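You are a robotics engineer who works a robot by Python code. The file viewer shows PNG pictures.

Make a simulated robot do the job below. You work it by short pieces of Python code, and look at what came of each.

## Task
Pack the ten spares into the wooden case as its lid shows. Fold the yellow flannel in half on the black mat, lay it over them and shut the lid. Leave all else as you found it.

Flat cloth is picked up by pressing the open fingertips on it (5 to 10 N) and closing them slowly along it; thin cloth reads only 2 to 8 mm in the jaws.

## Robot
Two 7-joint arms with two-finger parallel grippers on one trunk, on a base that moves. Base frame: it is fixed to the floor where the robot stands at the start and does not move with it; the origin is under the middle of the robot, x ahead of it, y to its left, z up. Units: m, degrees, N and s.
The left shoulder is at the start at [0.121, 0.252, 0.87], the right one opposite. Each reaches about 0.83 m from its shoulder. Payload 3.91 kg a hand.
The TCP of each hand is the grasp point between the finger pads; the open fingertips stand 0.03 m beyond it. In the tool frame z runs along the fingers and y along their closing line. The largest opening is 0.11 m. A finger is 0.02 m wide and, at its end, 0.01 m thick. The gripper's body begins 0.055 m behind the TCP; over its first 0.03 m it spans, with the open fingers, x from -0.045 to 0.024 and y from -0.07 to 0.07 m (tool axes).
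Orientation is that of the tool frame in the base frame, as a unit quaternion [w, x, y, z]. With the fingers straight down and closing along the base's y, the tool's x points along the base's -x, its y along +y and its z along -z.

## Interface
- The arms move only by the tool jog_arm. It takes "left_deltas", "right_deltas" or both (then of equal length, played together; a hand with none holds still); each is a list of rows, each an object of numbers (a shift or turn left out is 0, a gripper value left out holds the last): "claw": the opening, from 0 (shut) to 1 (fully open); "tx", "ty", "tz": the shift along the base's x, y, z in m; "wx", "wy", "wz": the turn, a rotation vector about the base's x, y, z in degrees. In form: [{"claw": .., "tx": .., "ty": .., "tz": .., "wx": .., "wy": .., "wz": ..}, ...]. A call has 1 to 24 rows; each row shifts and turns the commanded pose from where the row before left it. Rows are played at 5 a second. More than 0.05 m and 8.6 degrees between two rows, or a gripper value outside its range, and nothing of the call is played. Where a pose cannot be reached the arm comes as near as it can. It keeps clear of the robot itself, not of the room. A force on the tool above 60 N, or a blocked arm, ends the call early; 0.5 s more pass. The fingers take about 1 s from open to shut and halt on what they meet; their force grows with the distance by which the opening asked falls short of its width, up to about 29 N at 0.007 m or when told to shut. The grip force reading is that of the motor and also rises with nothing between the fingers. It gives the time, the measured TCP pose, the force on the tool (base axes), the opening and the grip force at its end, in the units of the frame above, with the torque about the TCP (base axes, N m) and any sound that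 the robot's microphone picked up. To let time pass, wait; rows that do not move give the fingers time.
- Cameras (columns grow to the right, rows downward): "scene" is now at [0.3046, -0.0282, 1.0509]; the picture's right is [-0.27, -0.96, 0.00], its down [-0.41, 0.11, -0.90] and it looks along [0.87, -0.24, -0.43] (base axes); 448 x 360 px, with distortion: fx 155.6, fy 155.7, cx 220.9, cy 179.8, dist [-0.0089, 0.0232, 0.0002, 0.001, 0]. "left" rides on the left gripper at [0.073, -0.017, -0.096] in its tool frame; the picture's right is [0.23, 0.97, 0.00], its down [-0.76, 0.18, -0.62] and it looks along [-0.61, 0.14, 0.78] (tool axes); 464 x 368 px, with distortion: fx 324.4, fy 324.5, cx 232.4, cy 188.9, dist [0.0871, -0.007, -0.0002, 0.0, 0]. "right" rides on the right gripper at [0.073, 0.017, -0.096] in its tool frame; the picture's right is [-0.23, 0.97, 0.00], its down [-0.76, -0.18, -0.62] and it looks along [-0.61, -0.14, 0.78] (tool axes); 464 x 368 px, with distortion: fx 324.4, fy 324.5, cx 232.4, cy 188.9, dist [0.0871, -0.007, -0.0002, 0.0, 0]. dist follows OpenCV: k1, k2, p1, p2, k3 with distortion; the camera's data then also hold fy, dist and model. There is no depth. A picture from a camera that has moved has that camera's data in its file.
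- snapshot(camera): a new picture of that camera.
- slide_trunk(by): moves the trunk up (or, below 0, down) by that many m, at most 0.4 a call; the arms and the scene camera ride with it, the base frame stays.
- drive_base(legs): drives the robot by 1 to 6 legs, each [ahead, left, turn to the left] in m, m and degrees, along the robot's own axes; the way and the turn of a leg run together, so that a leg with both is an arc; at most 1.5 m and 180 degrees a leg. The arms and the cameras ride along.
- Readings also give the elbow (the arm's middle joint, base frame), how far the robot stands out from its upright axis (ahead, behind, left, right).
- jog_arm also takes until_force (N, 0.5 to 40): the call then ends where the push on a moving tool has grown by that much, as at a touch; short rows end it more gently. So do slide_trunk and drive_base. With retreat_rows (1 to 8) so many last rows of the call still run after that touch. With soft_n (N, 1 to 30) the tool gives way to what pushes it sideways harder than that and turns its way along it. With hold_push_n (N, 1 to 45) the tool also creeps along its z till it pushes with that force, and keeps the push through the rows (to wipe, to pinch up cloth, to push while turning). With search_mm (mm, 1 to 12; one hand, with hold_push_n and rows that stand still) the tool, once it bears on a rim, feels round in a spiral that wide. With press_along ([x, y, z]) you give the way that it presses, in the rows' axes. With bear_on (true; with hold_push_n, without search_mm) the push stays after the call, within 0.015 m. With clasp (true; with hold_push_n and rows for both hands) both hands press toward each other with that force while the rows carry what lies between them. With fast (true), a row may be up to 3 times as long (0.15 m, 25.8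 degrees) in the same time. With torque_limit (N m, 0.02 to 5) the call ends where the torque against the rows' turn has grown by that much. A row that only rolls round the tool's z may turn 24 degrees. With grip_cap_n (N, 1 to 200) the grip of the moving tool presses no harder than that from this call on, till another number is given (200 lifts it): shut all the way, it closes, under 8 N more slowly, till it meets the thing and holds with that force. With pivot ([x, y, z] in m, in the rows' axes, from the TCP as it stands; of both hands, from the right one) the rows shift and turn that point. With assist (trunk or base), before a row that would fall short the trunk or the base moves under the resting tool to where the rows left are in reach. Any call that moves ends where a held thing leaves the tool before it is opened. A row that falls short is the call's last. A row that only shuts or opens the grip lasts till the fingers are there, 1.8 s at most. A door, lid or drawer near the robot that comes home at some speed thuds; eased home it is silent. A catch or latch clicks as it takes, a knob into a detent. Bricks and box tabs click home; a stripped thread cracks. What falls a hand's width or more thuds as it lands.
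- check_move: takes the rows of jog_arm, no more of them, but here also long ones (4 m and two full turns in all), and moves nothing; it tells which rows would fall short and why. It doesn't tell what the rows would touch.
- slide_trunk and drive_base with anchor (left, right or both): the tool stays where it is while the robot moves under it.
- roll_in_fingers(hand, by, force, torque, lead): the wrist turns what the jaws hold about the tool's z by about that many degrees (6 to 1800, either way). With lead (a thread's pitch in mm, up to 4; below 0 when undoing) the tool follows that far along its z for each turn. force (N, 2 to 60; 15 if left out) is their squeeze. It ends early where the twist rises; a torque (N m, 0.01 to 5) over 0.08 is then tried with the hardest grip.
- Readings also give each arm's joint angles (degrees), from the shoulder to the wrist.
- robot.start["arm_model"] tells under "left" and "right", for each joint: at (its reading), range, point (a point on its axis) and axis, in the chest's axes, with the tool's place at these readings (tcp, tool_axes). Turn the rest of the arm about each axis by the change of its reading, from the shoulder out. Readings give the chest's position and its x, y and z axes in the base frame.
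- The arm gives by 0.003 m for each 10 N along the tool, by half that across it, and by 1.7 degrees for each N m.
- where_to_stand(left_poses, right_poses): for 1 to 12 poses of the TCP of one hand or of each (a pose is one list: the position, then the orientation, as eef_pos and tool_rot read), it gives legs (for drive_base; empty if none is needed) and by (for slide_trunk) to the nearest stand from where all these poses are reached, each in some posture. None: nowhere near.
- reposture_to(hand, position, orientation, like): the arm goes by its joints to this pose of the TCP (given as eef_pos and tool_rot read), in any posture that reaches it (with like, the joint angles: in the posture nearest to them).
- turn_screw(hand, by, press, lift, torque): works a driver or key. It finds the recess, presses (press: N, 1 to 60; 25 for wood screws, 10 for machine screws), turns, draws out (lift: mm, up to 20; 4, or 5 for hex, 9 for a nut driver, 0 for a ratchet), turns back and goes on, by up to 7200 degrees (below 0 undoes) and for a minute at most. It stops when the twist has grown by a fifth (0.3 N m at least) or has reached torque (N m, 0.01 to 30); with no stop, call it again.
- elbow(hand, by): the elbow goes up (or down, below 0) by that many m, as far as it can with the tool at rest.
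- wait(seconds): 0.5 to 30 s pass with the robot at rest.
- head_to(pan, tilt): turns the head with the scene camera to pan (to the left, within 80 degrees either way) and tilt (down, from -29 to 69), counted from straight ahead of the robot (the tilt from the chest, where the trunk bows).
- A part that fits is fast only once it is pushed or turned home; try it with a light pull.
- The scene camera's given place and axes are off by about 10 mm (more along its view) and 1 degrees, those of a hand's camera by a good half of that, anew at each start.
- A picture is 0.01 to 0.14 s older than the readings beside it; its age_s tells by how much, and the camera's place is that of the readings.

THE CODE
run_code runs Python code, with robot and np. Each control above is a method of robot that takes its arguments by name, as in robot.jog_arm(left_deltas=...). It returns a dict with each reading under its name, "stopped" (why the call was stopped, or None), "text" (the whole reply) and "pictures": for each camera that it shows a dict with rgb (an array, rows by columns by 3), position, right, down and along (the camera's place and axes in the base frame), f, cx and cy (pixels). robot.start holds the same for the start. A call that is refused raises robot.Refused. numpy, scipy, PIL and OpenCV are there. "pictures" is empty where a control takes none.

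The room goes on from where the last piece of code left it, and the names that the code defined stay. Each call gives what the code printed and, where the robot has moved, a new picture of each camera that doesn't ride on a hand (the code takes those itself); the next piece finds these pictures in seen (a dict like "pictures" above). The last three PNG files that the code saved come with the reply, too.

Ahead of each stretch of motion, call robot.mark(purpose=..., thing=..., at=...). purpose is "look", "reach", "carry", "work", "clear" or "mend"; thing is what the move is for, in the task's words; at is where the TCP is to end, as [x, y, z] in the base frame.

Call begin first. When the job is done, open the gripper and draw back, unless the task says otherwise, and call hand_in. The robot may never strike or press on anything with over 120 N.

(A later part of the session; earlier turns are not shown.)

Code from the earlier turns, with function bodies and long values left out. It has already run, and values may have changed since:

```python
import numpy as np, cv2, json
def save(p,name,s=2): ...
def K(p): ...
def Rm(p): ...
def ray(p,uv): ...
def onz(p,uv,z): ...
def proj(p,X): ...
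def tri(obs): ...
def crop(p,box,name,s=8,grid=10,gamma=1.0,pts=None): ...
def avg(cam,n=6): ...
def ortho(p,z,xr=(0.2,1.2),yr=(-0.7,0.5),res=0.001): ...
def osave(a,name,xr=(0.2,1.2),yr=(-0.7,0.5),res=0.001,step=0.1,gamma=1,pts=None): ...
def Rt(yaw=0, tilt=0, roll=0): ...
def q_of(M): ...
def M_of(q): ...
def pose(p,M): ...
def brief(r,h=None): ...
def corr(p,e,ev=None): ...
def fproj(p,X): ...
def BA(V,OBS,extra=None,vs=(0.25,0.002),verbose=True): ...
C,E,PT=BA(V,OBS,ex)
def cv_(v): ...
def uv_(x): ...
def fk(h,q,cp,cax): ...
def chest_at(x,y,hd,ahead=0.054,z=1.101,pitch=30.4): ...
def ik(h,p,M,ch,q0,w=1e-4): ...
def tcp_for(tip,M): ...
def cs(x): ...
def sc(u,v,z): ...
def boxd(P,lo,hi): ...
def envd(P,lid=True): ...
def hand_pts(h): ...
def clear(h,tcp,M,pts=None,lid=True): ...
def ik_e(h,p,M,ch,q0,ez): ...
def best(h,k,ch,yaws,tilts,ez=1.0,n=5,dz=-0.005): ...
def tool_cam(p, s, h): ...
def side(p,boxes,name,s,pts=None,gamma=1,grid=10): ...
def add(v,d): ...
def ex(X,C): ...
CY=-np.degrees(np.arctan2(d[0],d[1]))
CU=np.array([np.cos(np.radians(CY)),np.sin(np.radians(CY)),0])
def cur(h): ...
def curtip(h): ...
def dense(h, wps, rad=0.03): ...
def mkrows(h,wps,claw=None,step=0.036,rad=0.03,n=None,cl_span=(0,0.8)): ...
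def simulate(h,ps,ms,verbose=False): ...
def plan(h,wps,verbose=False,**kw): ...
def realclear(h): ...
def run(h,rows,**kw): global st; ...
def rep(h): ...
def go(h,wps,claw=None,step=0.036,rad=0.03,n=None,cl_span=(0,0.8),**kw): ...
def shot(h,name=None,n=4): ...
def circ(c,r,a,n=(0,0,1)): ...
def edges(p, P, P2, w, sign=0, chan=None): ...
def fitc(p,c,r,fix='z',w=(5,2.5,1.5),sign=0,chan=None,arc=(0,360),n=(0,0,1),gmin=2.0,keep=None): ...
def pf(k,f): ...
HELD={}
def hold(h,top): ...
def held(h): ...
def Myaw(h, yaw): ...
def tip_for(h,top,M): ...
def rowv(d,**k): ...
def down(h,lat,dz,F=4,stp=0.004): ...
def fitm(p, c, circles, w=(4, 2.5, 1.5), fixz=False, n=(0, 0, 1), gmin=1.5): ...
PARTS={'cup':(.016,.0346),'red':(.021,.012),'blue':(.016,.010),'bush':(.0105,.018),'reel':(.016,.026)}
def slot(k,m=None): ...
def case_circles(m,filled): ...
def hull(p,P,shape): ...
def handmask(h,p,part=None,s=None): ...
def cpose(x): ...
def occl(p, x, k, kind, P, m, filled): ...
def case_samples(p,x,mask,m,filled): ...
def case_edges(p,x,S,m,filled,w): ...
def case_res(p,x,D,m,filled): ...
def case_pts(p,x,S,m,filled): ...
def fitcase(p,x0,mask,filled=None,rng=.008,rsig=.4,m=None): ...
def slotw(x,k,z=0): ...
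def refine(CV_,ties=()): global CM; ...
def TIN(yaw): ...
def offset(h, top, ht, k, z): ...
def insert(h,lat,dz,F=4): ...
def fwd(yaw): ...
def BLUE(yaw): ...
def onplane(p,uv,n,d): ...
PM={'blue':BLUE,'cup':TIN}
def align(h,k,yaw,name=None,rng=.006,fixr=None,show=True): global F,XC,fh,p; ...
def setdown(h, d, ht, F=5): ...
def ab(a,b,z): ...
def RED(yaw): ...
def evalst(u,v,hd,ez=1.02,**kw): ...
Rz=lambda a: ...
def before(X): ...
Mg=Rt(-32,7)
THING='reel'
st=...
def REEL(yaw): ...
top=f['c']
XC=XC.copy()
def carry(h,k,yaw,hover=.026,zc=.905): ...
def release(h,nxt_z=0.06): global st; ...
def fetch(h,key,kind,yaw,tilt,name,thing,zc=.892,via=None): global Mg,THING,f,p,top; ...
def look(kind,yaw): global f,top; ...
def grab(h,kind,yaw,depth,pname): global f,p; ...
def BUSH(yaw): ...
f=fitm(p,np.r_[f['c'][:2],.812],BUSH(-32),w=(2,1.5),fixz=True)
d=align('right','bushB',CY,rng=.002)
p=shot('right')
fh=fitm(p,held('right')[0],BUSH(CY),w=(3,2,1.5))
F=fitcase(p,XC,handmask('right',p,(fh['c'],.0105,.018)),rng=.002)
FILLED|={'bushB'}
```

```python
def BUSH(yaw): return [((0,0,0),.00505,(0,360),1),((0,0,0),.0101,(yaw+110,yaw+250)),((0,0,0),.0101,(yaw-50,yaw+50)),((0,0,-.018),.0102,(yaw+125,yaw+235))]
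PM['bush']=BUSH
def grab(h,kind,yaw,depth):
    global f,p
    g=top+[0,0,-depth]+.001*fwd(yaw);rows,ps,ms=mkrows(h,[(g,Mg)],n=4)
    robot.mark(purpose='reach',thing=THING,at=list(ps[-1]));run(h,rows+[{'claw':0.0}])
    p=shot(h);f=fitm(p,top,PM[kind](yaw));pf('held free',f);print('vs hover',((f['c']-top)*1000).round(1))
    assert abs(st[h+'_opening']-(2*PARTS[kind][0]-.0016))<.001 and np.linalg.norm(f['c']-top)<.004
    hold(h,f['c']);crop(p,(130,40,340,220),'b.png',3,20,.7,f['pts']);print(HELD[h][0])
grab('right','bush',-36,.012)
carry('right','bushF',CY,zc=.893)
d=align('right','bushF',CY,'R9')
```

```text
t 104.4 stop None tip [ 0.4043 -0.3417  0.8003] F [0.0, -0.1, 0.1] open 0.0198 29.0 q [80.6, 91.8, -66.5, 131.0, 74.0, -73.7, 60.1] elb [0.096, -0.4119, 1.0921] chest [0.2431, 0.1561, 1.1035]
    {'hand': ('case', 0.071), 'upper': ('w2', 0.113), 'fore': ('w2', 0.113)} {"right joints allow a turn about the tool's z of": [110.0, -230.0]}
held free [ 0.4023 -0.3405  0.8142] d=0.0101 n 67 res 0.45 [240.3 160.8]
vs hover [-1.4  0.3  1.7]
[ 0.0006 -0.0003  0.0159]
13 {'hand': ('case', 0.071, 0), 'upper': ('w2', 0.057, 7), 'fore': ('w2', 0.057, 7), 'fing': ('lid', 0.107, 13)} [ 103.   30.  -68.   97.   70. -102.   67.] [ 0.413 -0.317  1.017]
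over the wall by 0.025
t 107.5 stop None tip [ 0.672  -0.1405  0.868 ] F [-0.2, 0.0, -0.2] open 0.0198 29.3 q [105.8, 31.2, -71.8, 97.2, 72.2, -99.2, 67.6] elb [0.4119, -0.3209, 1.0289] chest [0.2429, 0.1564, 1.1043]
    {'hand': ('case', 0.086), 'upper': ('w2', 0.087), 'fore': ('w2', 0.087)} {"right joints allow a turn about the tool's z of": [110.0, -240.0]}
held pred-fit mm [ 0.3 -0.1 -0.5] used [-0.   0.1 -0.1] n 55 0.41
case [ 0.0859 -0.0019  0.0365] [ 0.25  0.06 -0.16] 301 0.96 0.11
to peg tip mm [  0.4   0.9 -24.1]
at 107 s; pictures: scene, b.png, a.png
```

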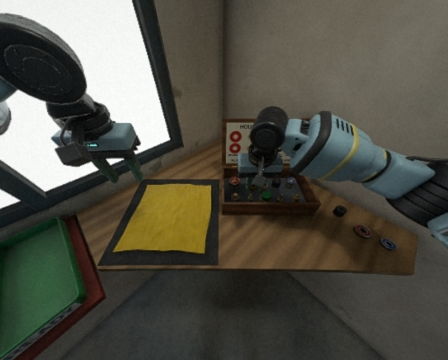

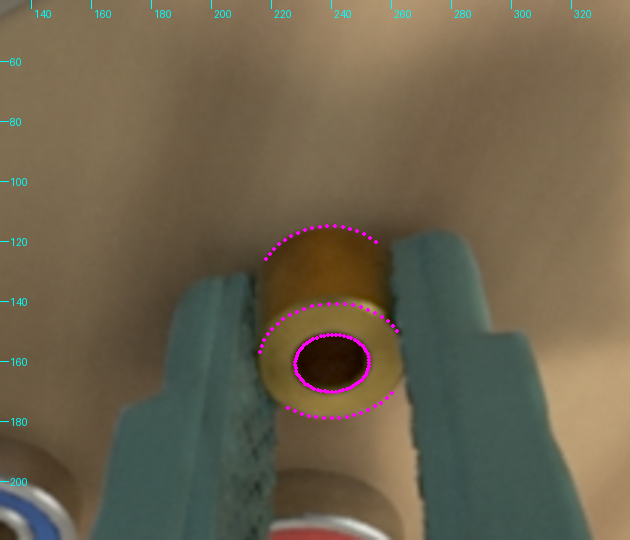

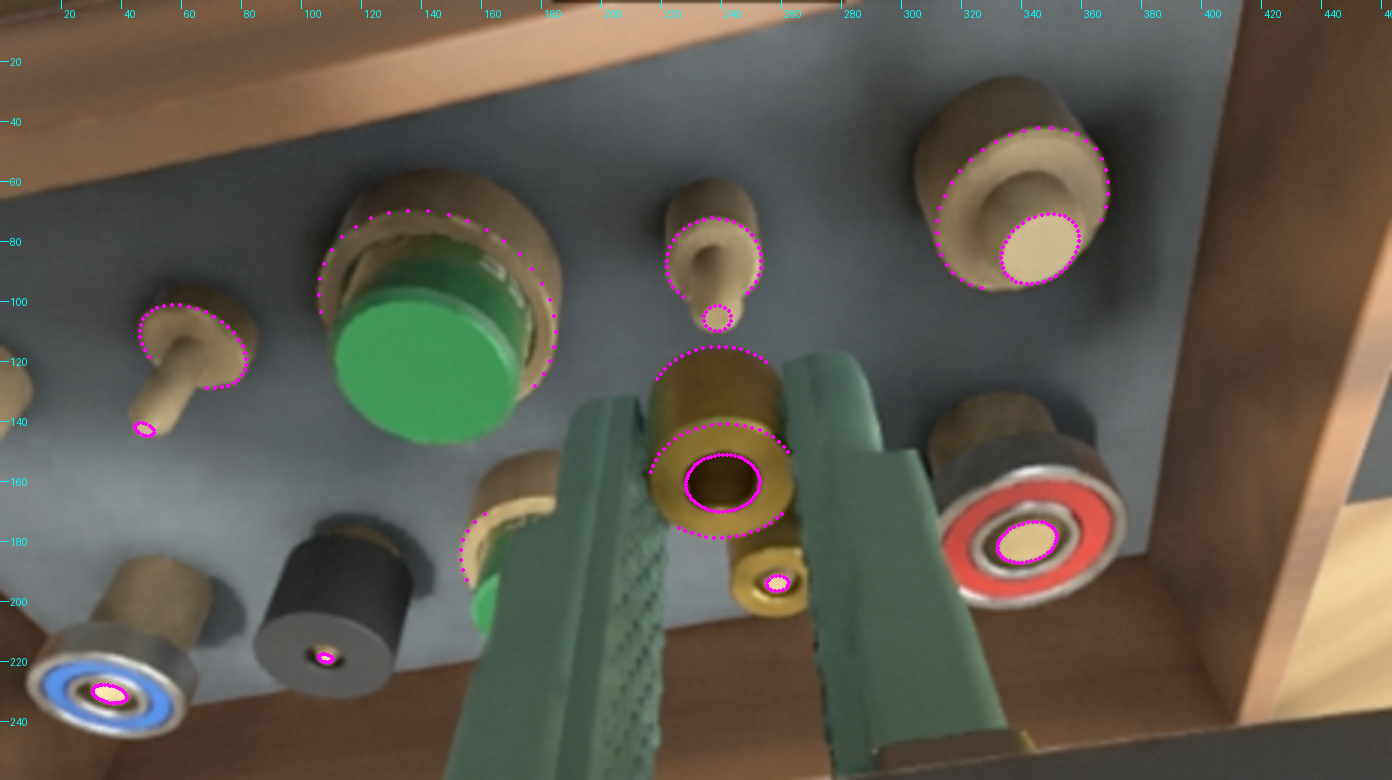

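```python
setdown('right',d,.018,6)
p=shot('right');crop(p,(100,20,400,230),'a.png',3,20,.7)
```

```text
t 110.7 stop stopped in row 12 (right hand): the force on the tool changed by as much as was asked; the commanded pose now lies on the row's line, as far along as the tool got tip [ 0.672  -0.1398  0.8261] F [-0.4, -0.2, 0.4] open 0.0198 29.7 q [101.8, 31.2, -73.5, 96.5, 68.4, -95.6, 67.1] elb [0.407, -0.3179, 1.0081] chest [0.2428, 0.1565, 1.1043]
    {'hand': ('case', 0.043), 'upper': ('w2', 0.09), 'fore': ('w2', 0.09)} {"right joints allow a turn about the tool's z of": [110.0, -240.0], 'stopped in row 12 (right hand)': "the force on the tool changed by as much as was asked; the commanded pose now lies on the row's line, as far along as the tool got"}
part top above its seat mm 0.2
at 111 s; pictures: scene, a.png
```

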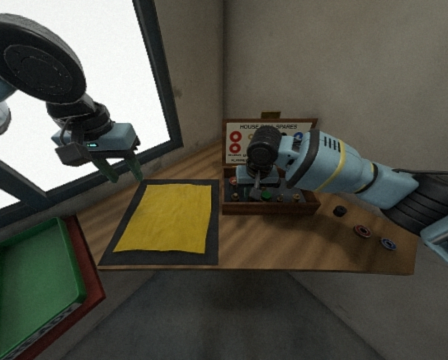

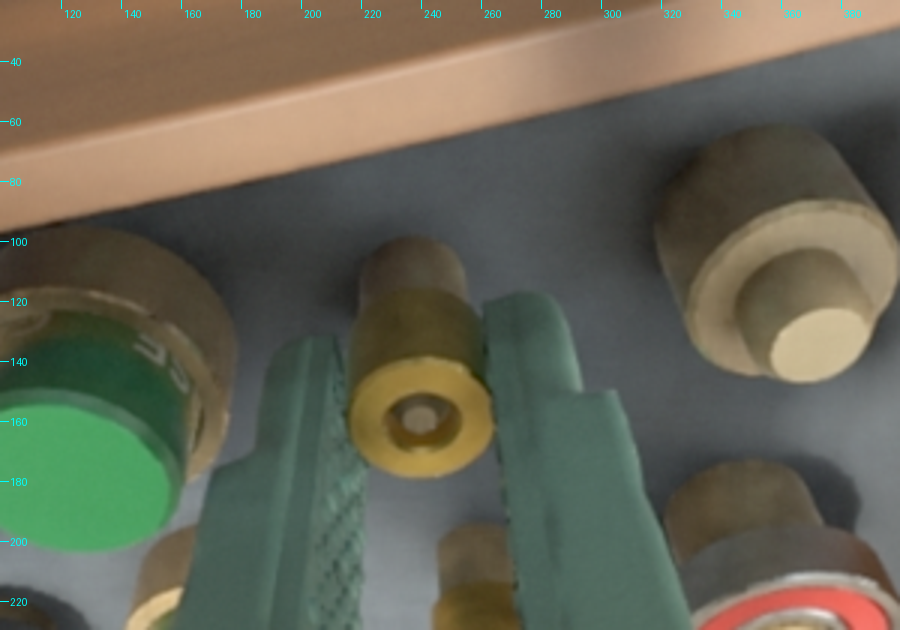

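```python
FILLED|={'bushF'};OFFR=np.array([-.0015,-.005,0])
fetch('right','redA','red',-28,9,'R10','red bearing')
```

```text
13 {'hand': ('w2', 0.029, 13), 'upper': ('w2', 0.055, 6), 'fore': ('w2', 0.055, 6), 'fing': ('w2', 0.075, 13)} [ 92.  91. -69. 123.  80. -77.  43.] [ 0.1   -0.413  1.093]
over the wall by 0.032
t 114.2 stop None tip [ 0.4348 -0.3849  0.8383] F [-0.1, 0.2, 0.0] open 0.0562 0.0 q [87.1, 90.9, -64.5, 122.6, 80.2, -76.5, 42.6] elb [0.1012, -0.4129, 1.0929] chest [0.2429, 0.1564, 1.1044]
    {'hand': ('w2', 0.029), 'upper': ('w2', 0.111), 'fore': ('w2', 0.069)} {"right joints allow a turn about the tool's z of": [120.0, -210.0]}
fixz [ 0.4374 -0.3877  0.8075] d=0.0334 n 115 res 0.23 [235.5 112.3]
free [ 0.4379 -0.3881  0.8065] d=0.0334 n 118 res 0.26 [235.6 112.2]
moved from guess [-1.1 -0.6  0. ]
at 114 s; pictures: scene, a.png
```

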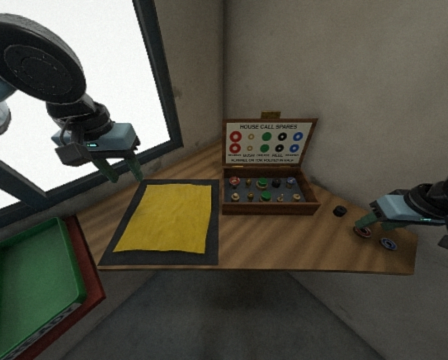

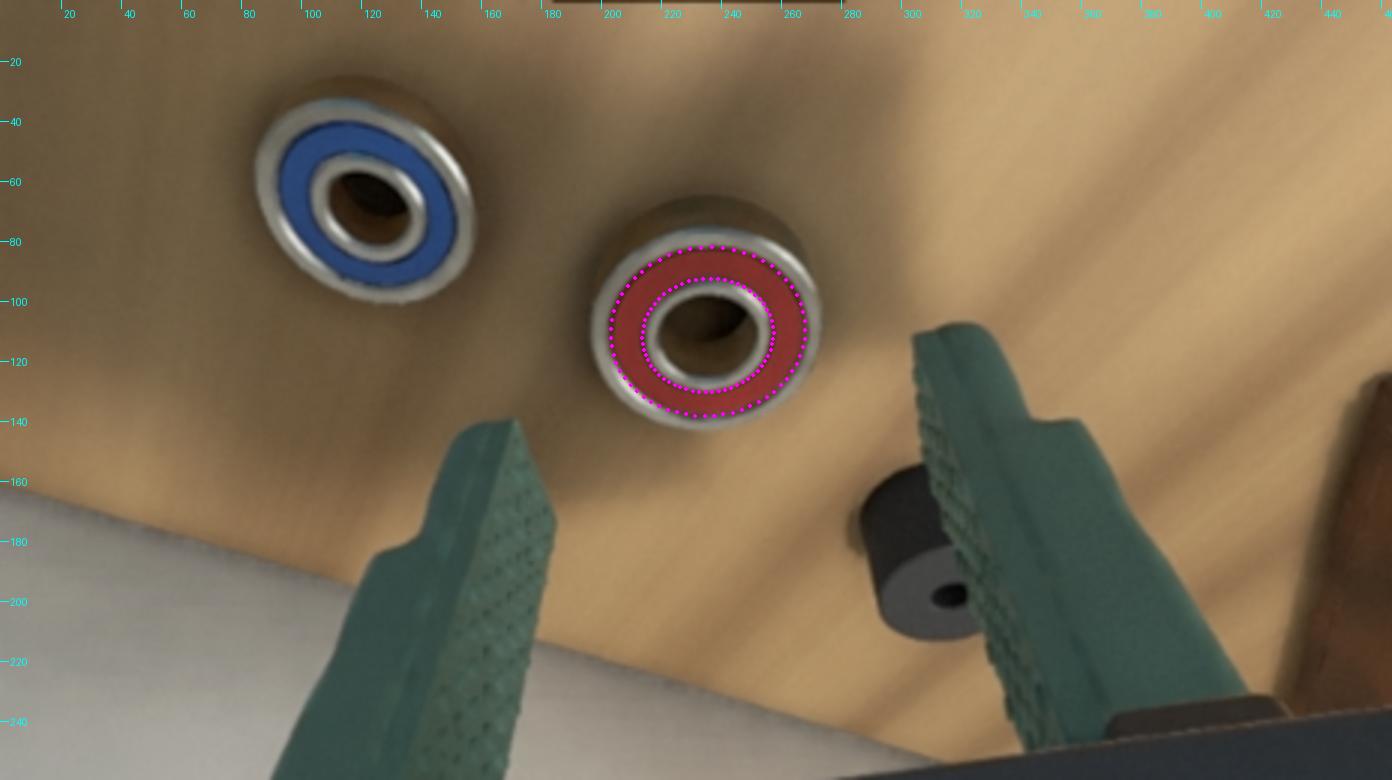

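```python
grab('right','red',-28,.0078)
carry('right','redF',CY,hover=.03,zc=.89)
d=align('right','redF',CY,'R11')
```

```text
t 116.2 stop None tip [ 0.4381 -0.3879  0.8   ] F [-0.2, 0.0, -0.1] open 0.0389 28.5 q [83.3, 88.7, -66.9, 120.1, 76.2, -72.1, 43.6] elb [0.1101, -0.4149, 1.083] chest [0.2429, 0.1564, 1.1044]
    {'hand': ('w2', 0.024), 'upper': ('w2', 0.105), 'fore': ('w2', 0.064)} {"right joints allow a turn about the tool's z of": [120.0, -210.0]}
held free [ 0.4376 -0.3878  0.8072] d=0.0334 n 99 res 0.30 [240.3 154.2]
vs hover [0.  0.1 0.1]
[-0.0005 -0.0001  0.0228]
15 {'hand': ('w2', 0.024, 0), 'upper': ('w2', 0.057, 8), 'fore': ('w2', 0.057, 8), 'fing': ('w2', 0.064, 0)} [ 105.   23.  -70.   94.   68. -102.   71.] [ 0.442 -0.284  1.023]
over the wall by 0.021
t 119.6 stop None tip [ 0.6925 -0.0922  0.8745] F [0.1, -0.4, -0.9] open 0.0389 29.0 q [106.0, 23.2, -71.3, 94.0, 68.8, -100.9, 71.8] elb [0.4422, -0.2849, 1.0261] chest [0.243, 0.1566, 1.1045]
    {'hand': ('case', 0.091), 'upper': ('w2', 0.109), 'fore': ('w2', 0.109)} {"right joints allow a turn about the tool's z of": [110.0, -240.0]}
held pred-fit mm [-0.3  0.4  0.6] used [0.1 0.1 0. ] n 114 0.27
case [ 0.0859 -0.0002  0.0362] [ 0.36 -0.19 -0.08] 140 0.98 0.12
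to peg tip mm [  0.1   1.6 -29.8]
at 120 s; pictures: scene, b.png, a.png
```

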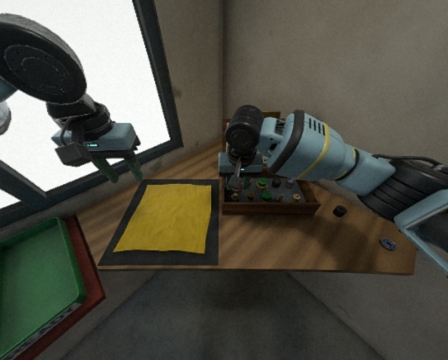

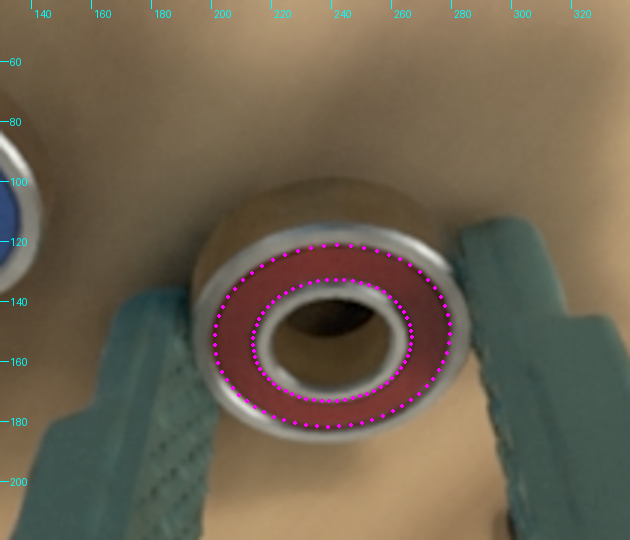

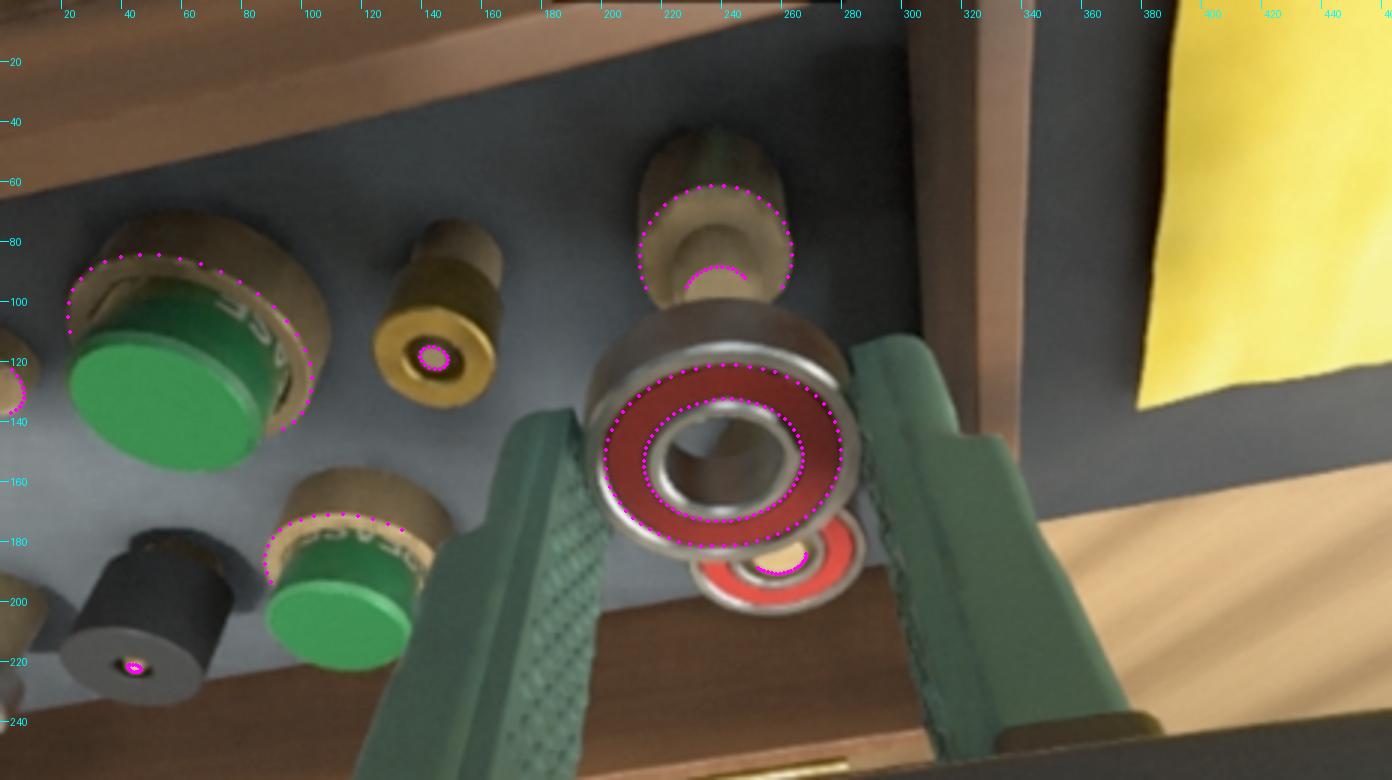

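```python
setdown('right',d,.012,6)
p=shot('right');crop(p,(100,20,400,230),'a.png',3,20,.7)
```

```text
t 122.0 stop None tip [ 0.6923 -0.091   0.8314] F [0.0, -1.0, 2.5] open 0.0389 28.4 q [102.6, 23.5, -74.2, 93.5, 65.6, -96.4, 71.7] elb [0.436, -0.2852, 1.0071] chest [0.2427, 0.1565, 1.1046]
    {'hand': ('case', 0.047), 'upper': ('case', 0.097), 'fore': ('case', 0.094)} {"right joints allow a turn about the tool's z of": [110.0, -250.0]}
part top above its seat mm -1.3
at 122 s; pictures: scene, a.png
```

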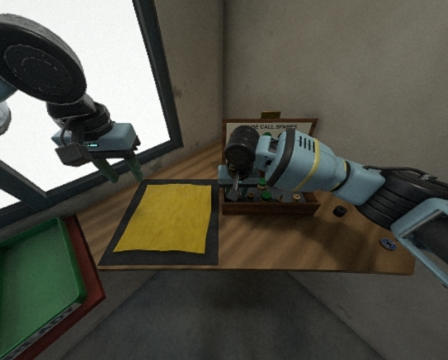

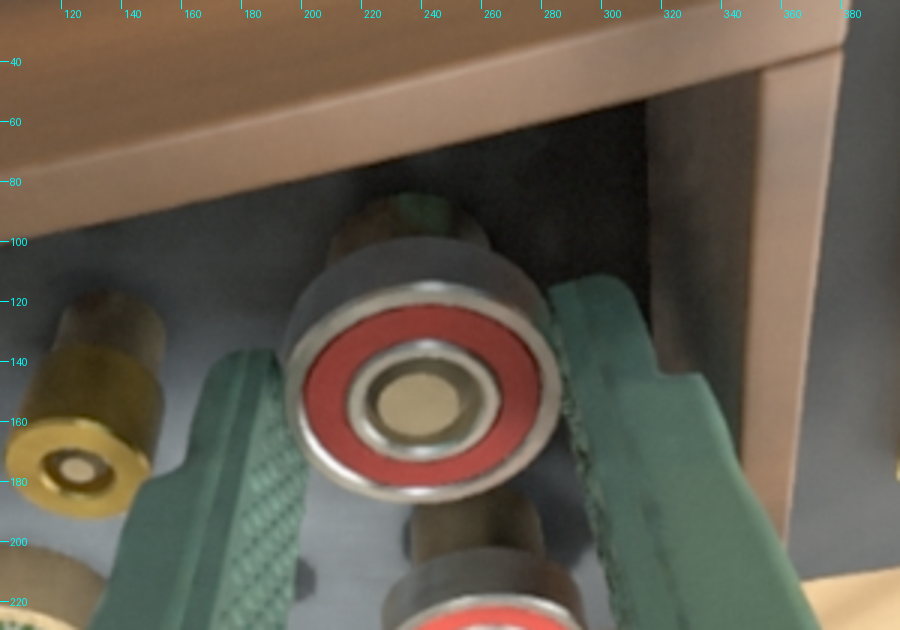

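```python
FILLED|={'redF'};OFFR=np.array([-.002,-.005,0])
fetch('right','reelB','reel',-62,11,'R12','reel',zc=.895)
```

```text
13 {'hand': ('w2', 0.041, 13), 'upper': ('w2', 0.056, 8), 'fore': ('w2', 0.056, 8), 'fing': ('w2', 0.064, 13)} [ 94.  74. -64. 114.  73. -92.  82.] [ 0.191 -0.42   1.054]
over the wall by 0.029
t 125.7 stop None tip [ 0.5082 -0.3785  0.8526] F [-0.2, 0.2, -0.2] open 0.045 0.1 q [97.4, 73.8, -67.9, 114.0, 73.3, -91.4, 81.9] elb [0.1922, -0.4202, 1.0581] chest [0.2429, 0.1565, 1.1035]
    {'hand': ('w2', 0.042), 'upper': ('w2', 0.071), 'fore': ('w2', 0.066)} {"right joints allow a turn about the tool's z of": [90.0, -250.0]}
fixz [ 0.5097 -0.3847  0.8215] d=0.0080 n 93 res 0.12 [236.8 112.4]
free [ 0.5096 -0.3843  0.8221] d=0.0080 n 93 res 0.14 [236.8 112.4]
moved from guess [-1.8 -0.4  0. ]
at 126 s; pictures: scene, a.png
```

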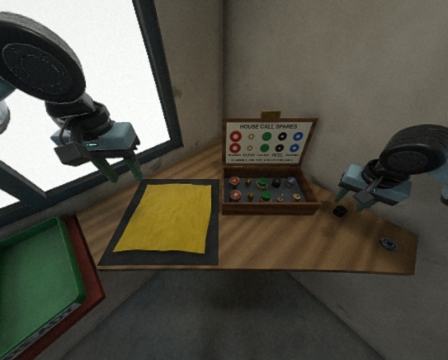

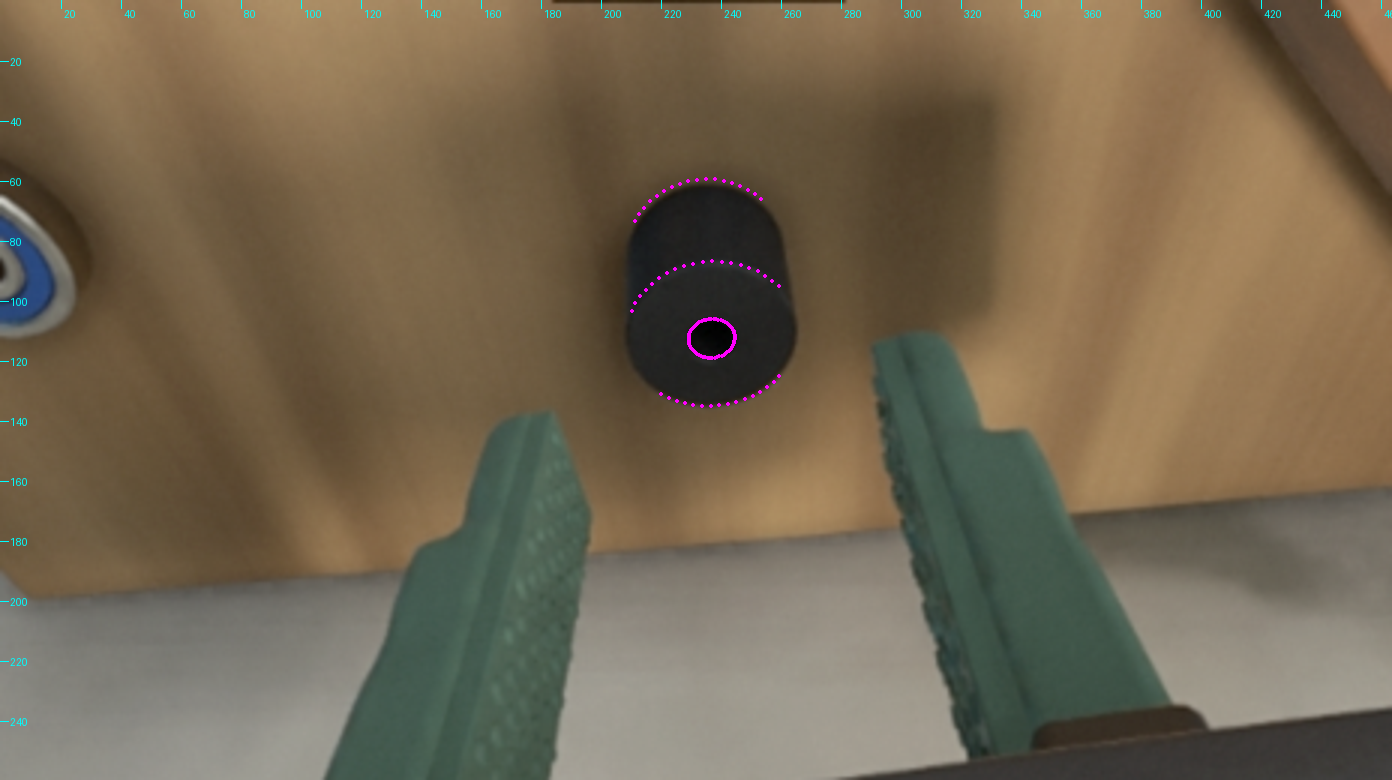

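```python
grab('right','reel',-62,.013)
XC[:3]=sc(.086,-.0035,.0363)
carry('right','reelF',-40,hover=.026,zc=.898)
d=align('right','reelF',-40,'R13')
```

```text
t 127.5 stop None tip [ 0.511  -0.3851  0.8089] F [0.0, -0.3, -0.1] open 0.0288 28.8 q [94.0, 73.3, -71.8, 111.5, 69.5, -84.6, 82.0] elb [0.192, -0.419, 1.05] chest [0.2428, 0.1564, 1.1053]
    {'hand': ('case', 0.026), 'upper': ('w2', 0.072), 'fore': ('w2', 0.059)} {"right joints allow a turn about the tool's z of": [90.0, -250.0]}
held free [ 0.5104 -0.386   0.8193] d=0.0080 n 84 res 0.28 [241.1 161.5]
vs hover [ 0.7 -1.4 -2.4]
[-0.0025 -0.0009  0.0198]
9 {'hand': ('case', 0.026, 0), 'upper': ('w2', 0.054, 6), 'fore': ('w2', 0.054, 6), 'fing': ('w2', 0.058, 0)} [106.  47. -71. 107.  72. -98.  78.] [ 0.342 -0.376  1.043]
over the wall by 0.016
t 129.8 stop None tip [ 0.6266 -0.2333  0.8802] F [-0.1, -0.3, -0.4] open 0.0288 29.0 q [105.7, 46.6, -70.6, 107.0, 71.7, -99.0, 78.0] elb [0.3431, -0.3758, 1.0401] chest [0.2432, 0.1562, 1.103]
    {'hand': ('lid', 0.089), 'upper': ('w2', 0.059), 'fore': ('w2', 0.059)} {"right joints allow a turn about the tool's z of": [100.0, -250.0]}
held pred-fit mm [0.1 0.4 0.1] used [ 0.3  0.3 -0. ] n 77 0.28
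case [ 0.0858 -0.0033  0.0374] [ 0.14 -0.14 -0.03] 145 0.94 0.22
to peg tip mm [ -0.1   0.1 -24.4]
at 130 s; pictures: scene, b.png, a.png
```

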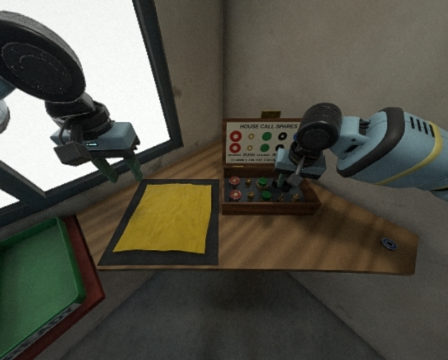

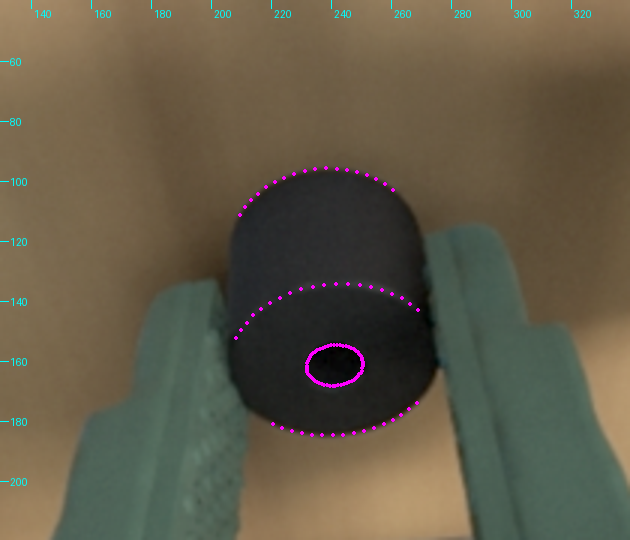

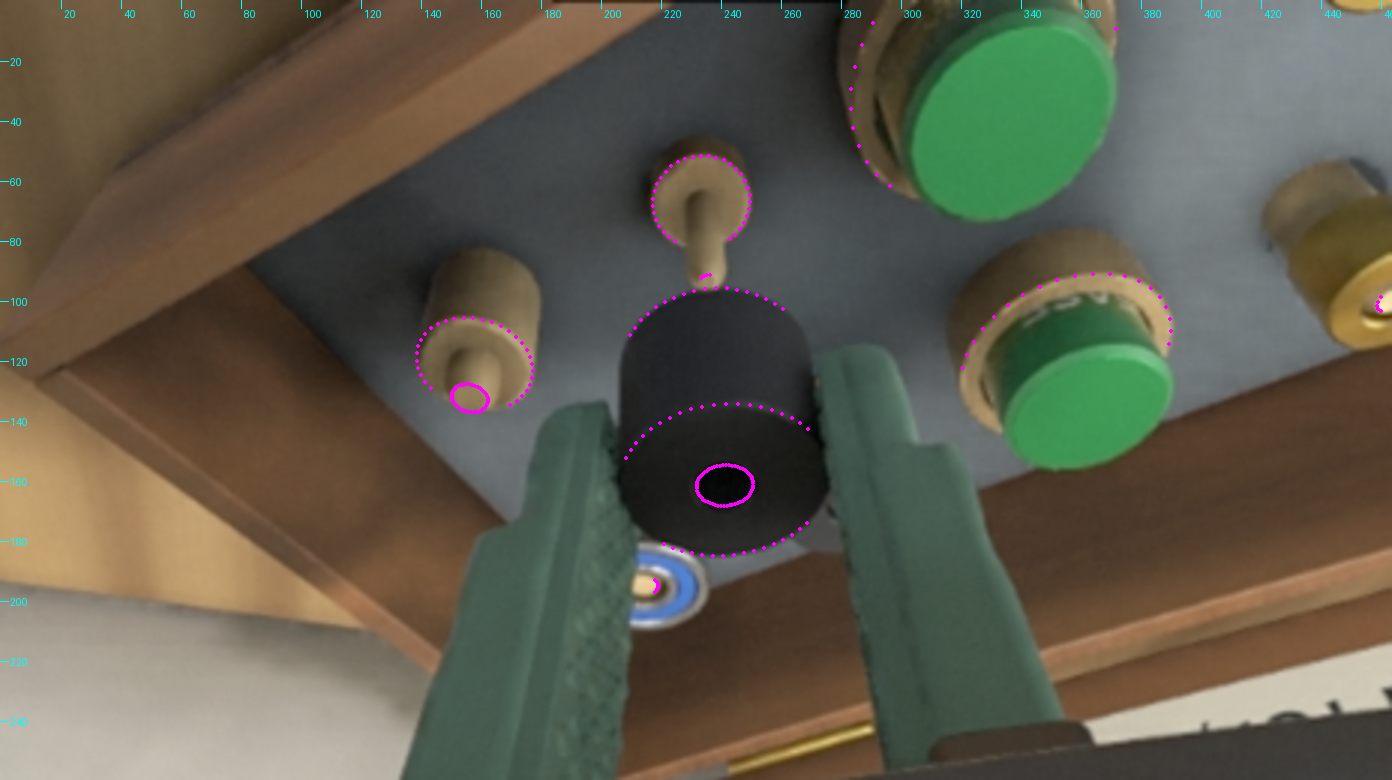

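```python
setdown('right',d+.0009*fwd(-40)+[0,0,-.0012],.026,6)
p=shot('right');crop(p,(100,20,400,230),'a.png',3,20,.6)
```

```text
t 132.9 stop None tip [ 0.6275 -0.2346  0.8279] F [-0.6, -1.1, 4.4] open 0.0288 29.1 q [100.9, 46.8, -73.8, 105.9, 66.8, -93.1, 77.7] elb [0.3359, -0.3741, 1.0209] chest [0.2424, 0.1564, 1.1049]
    {'hand': ('case', 0.042), 'upper': ('w2', 0.063), 'fore': ('w2', 0.063)} {"right joints allow a turn about the tool's z of": [110.0, -250.0]}
part top above its seat mm -0.7
at 133 s; pictures: scene, a.png
```

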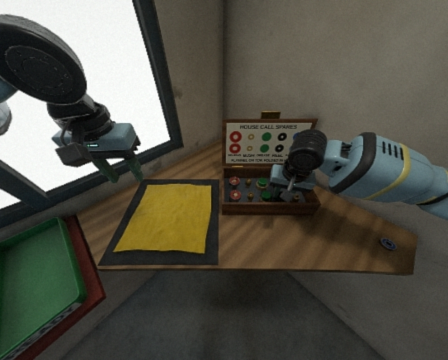

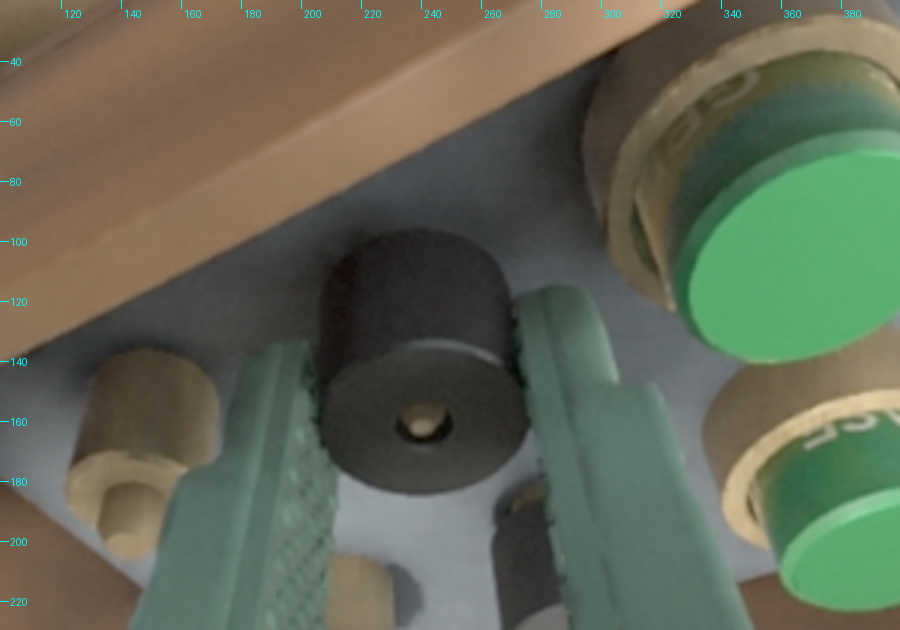

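```python
FILLED|={'reelF'};OFFR=np.array([-.0025,-.006,0])
fetch('right','blueA','blue',-46,8,'R14','blue bearing')
```

```text
12 {'hand': ('w2', 0.035, 12), 'upper': ('w2', 0.055, 3), 'fore': ('w2', 0.055, 3), 'fing': ('w2', 0.072, 12)} [ 94.  99. -74. 124.  81. -75.  55.] [ 0.06  -0.4    1.112]
over the wall by 0.033
t 136.8 stop None tip [ 0.3838 -0.4093  0.8346] F [-0.1, -0.1, 0.0] open 0.049 0.2 q [90.0, 99.1, -71.4, 124.5, 80.4, -73.6, 55.9] elb [0.0608, -0.4002, 1.1159] chest [0.2426, 0.1567, 1.106]
    {'hand': ('w2', 0.036), 'upper': ('w2', 0.137), 'fore': ('w2', 0.068)} {"right joints allow a turn about the tool's z of": [110.0, -220.0]}
fixz [ 0.3862 -0.4138  0.8055] d=0.0255 n 160 res 0.29 [237.2 116.5]
free [ 0.3858 -0.4133  0.8065] d=0.0255 n 168 res 0.29 [237.2 116.6]
moved from guess [-1.  -0.8  0. ]
at 137 s; pictures: scene, a.png
```

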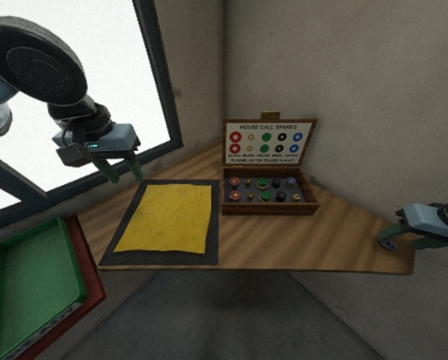

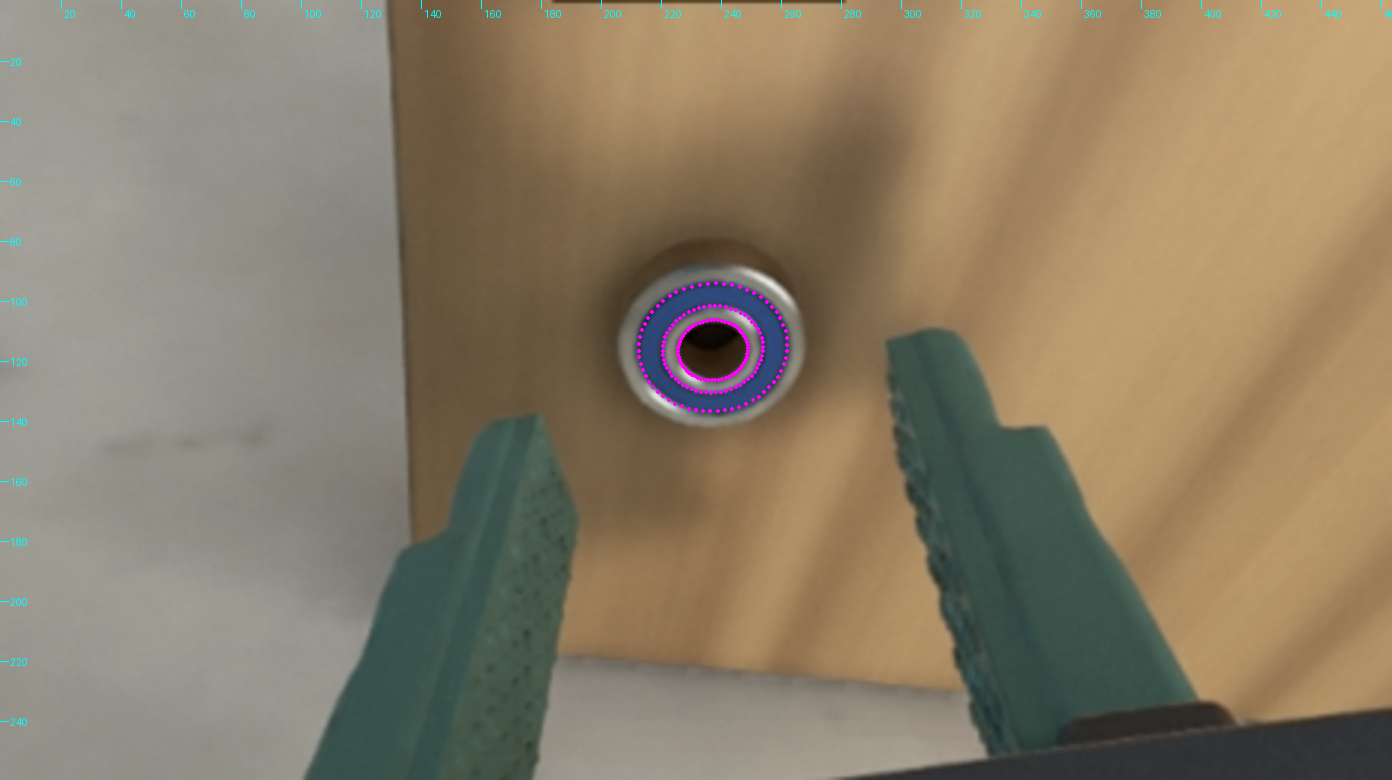

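```python
grab('right','blue',-46,.0066)
XC[:3]=sc(.086,-.0045,.0368)
carry('right','blueF',-38,hover=.028,zc=.888)
d=align('right','blueF',-38,'R15')
```

```text
t 138.4 stop None tip [ 0.3871 -0.4144  0.7997] F [-0.1, -0.5, 0.4] open 0.031 29.1 q [86.7, 96.9, -74.2, 121.5, 77.4, -68.4, 55.9] elb [0.071, -0.4041, 1.1092] chest [0.2425, 0.1567, 1.106]
    {'hand': ('w2', 0.029), 'upper': ('w2', 0.13), 'fore': ('w2', 0.06)} {"right joints allow a turn about the tool's z of": [110.0, -220.0]}
held free [ 0.3856 -0.4131  0.8058] d=0.0255 n 136 res 0.30 [239.7 149.7]
vs hover [-0.5  0.6  0. ]
[ 0.0011 -0.0001  0.0236]
11 {'hand': ('w2', 0.029, 0), 'upper': ('w2', 0.056, 9), 'fore': ('w2', 0.056, 9), 'fing': ('w2', 0.066, 0)} [102.  53. -67. 105.  74. -97.  67.] [ 0.305 -0.392  1.038]
over the wall by 0.014
t 141.1 stop None tip [ 0.6064 -0.2832  0.8713] F [-0.3, -0.2, -0.6] open 0.031 29.0 q [103.0, 53.4, -68.4, 104.8, 74.6, -96.8, 67.5] elb [0.306, -0.393, 1.0401] chest [0.2428, 0.1563, 1.1048]
    {'hand': ('w2', 0.068), 'upper': ('w2', 0.056), 'fore': ('w2', 0.056)} {"right joints allow a turn about the tool's z of": [110.0, -240.0]}
held pred-fit mm [-0.3  0.   0.3] used [-0.1 -0.1  0. ] n 139 0.29
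case [ 0.0856 -0.0045  0.0379] [ 0.08 -0.02 -0.03] 119 1.0 0.11
to peg tip mm [ -0.    0.3 -26.7]
at 141 s; pictures: scene, b.png, a.png
```

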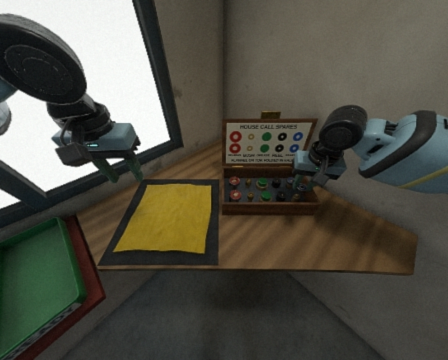

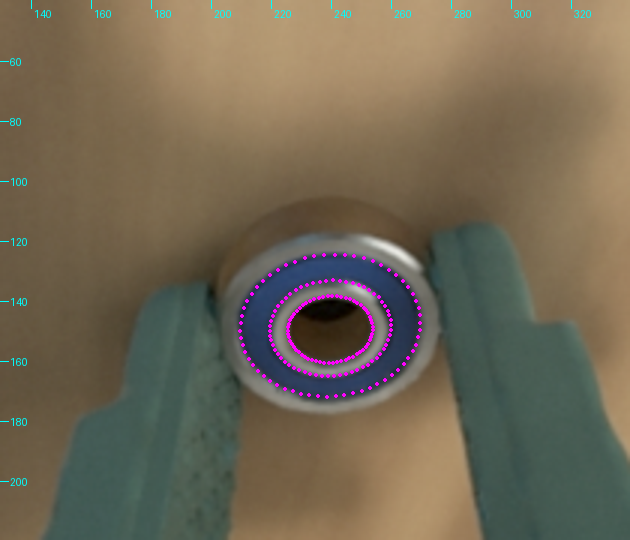

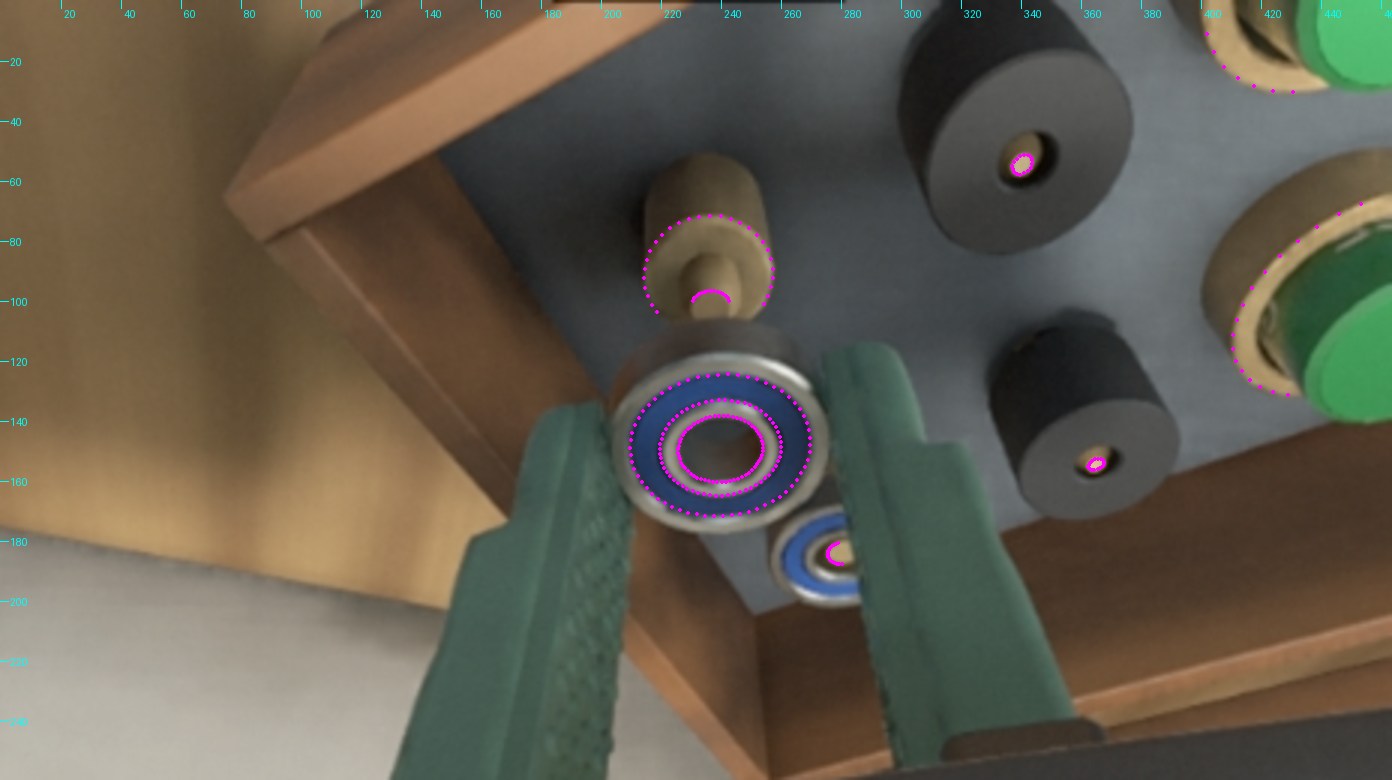

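```python
setdown('right',d+[0,0,-.0005],.010,6)
p=shot('right');crop(p,(100,20,400,230),'a.png',3,20,.6)
S5=shot('scene','S5');L14=shot('left','L14')
ZC=0.8085
for nm,pp in(('S5',S5),('L14',L14)):
    osave(ortho(pp,ZC,(0.48,0.98),(-0.15,0.40),.0006),{'S5':'b.png','L14':'c.png'}[nm],(0.48,0.98),(-0.15,0.40),.0006,0.05,pts=[PT[k] for k in('flNR','flNL','flFR','flFL','matNR','matNL','matFL')])
```

```text
t 144.1 stop stopped in row 11 (right hand): the force on the tool changed by as much as was asked; the commanded pose now lies on the row's line, as far along as the tool got tip [ 0.6066 -0.2834  0.8336] F [-0.2, -0.2, 0.4] open 0.031 28.7 q [99.8, 53.5, -70.7, 104.2, 71.6, -92.3, 67.5] elb [0.3022, -0.392, 1.0271] chest [0.2428, 0.1563, 1.1049]
    {'hand': ('case', 0.05), 'upper': ('w2', 0.058), 'fore': ('w2', 0.058)} {"right joints allow a turn about the tool's z of": [110.0, -240.0], 'stopped in row 11 (right hand)': "the force on the tool changed by as much as was asked; the commanded pose now lies on the row's line, as far along as the tool got"}
part top above its seat mm -0.5
at 144 s; pictures: scene, a.png, b.png, c.png
```

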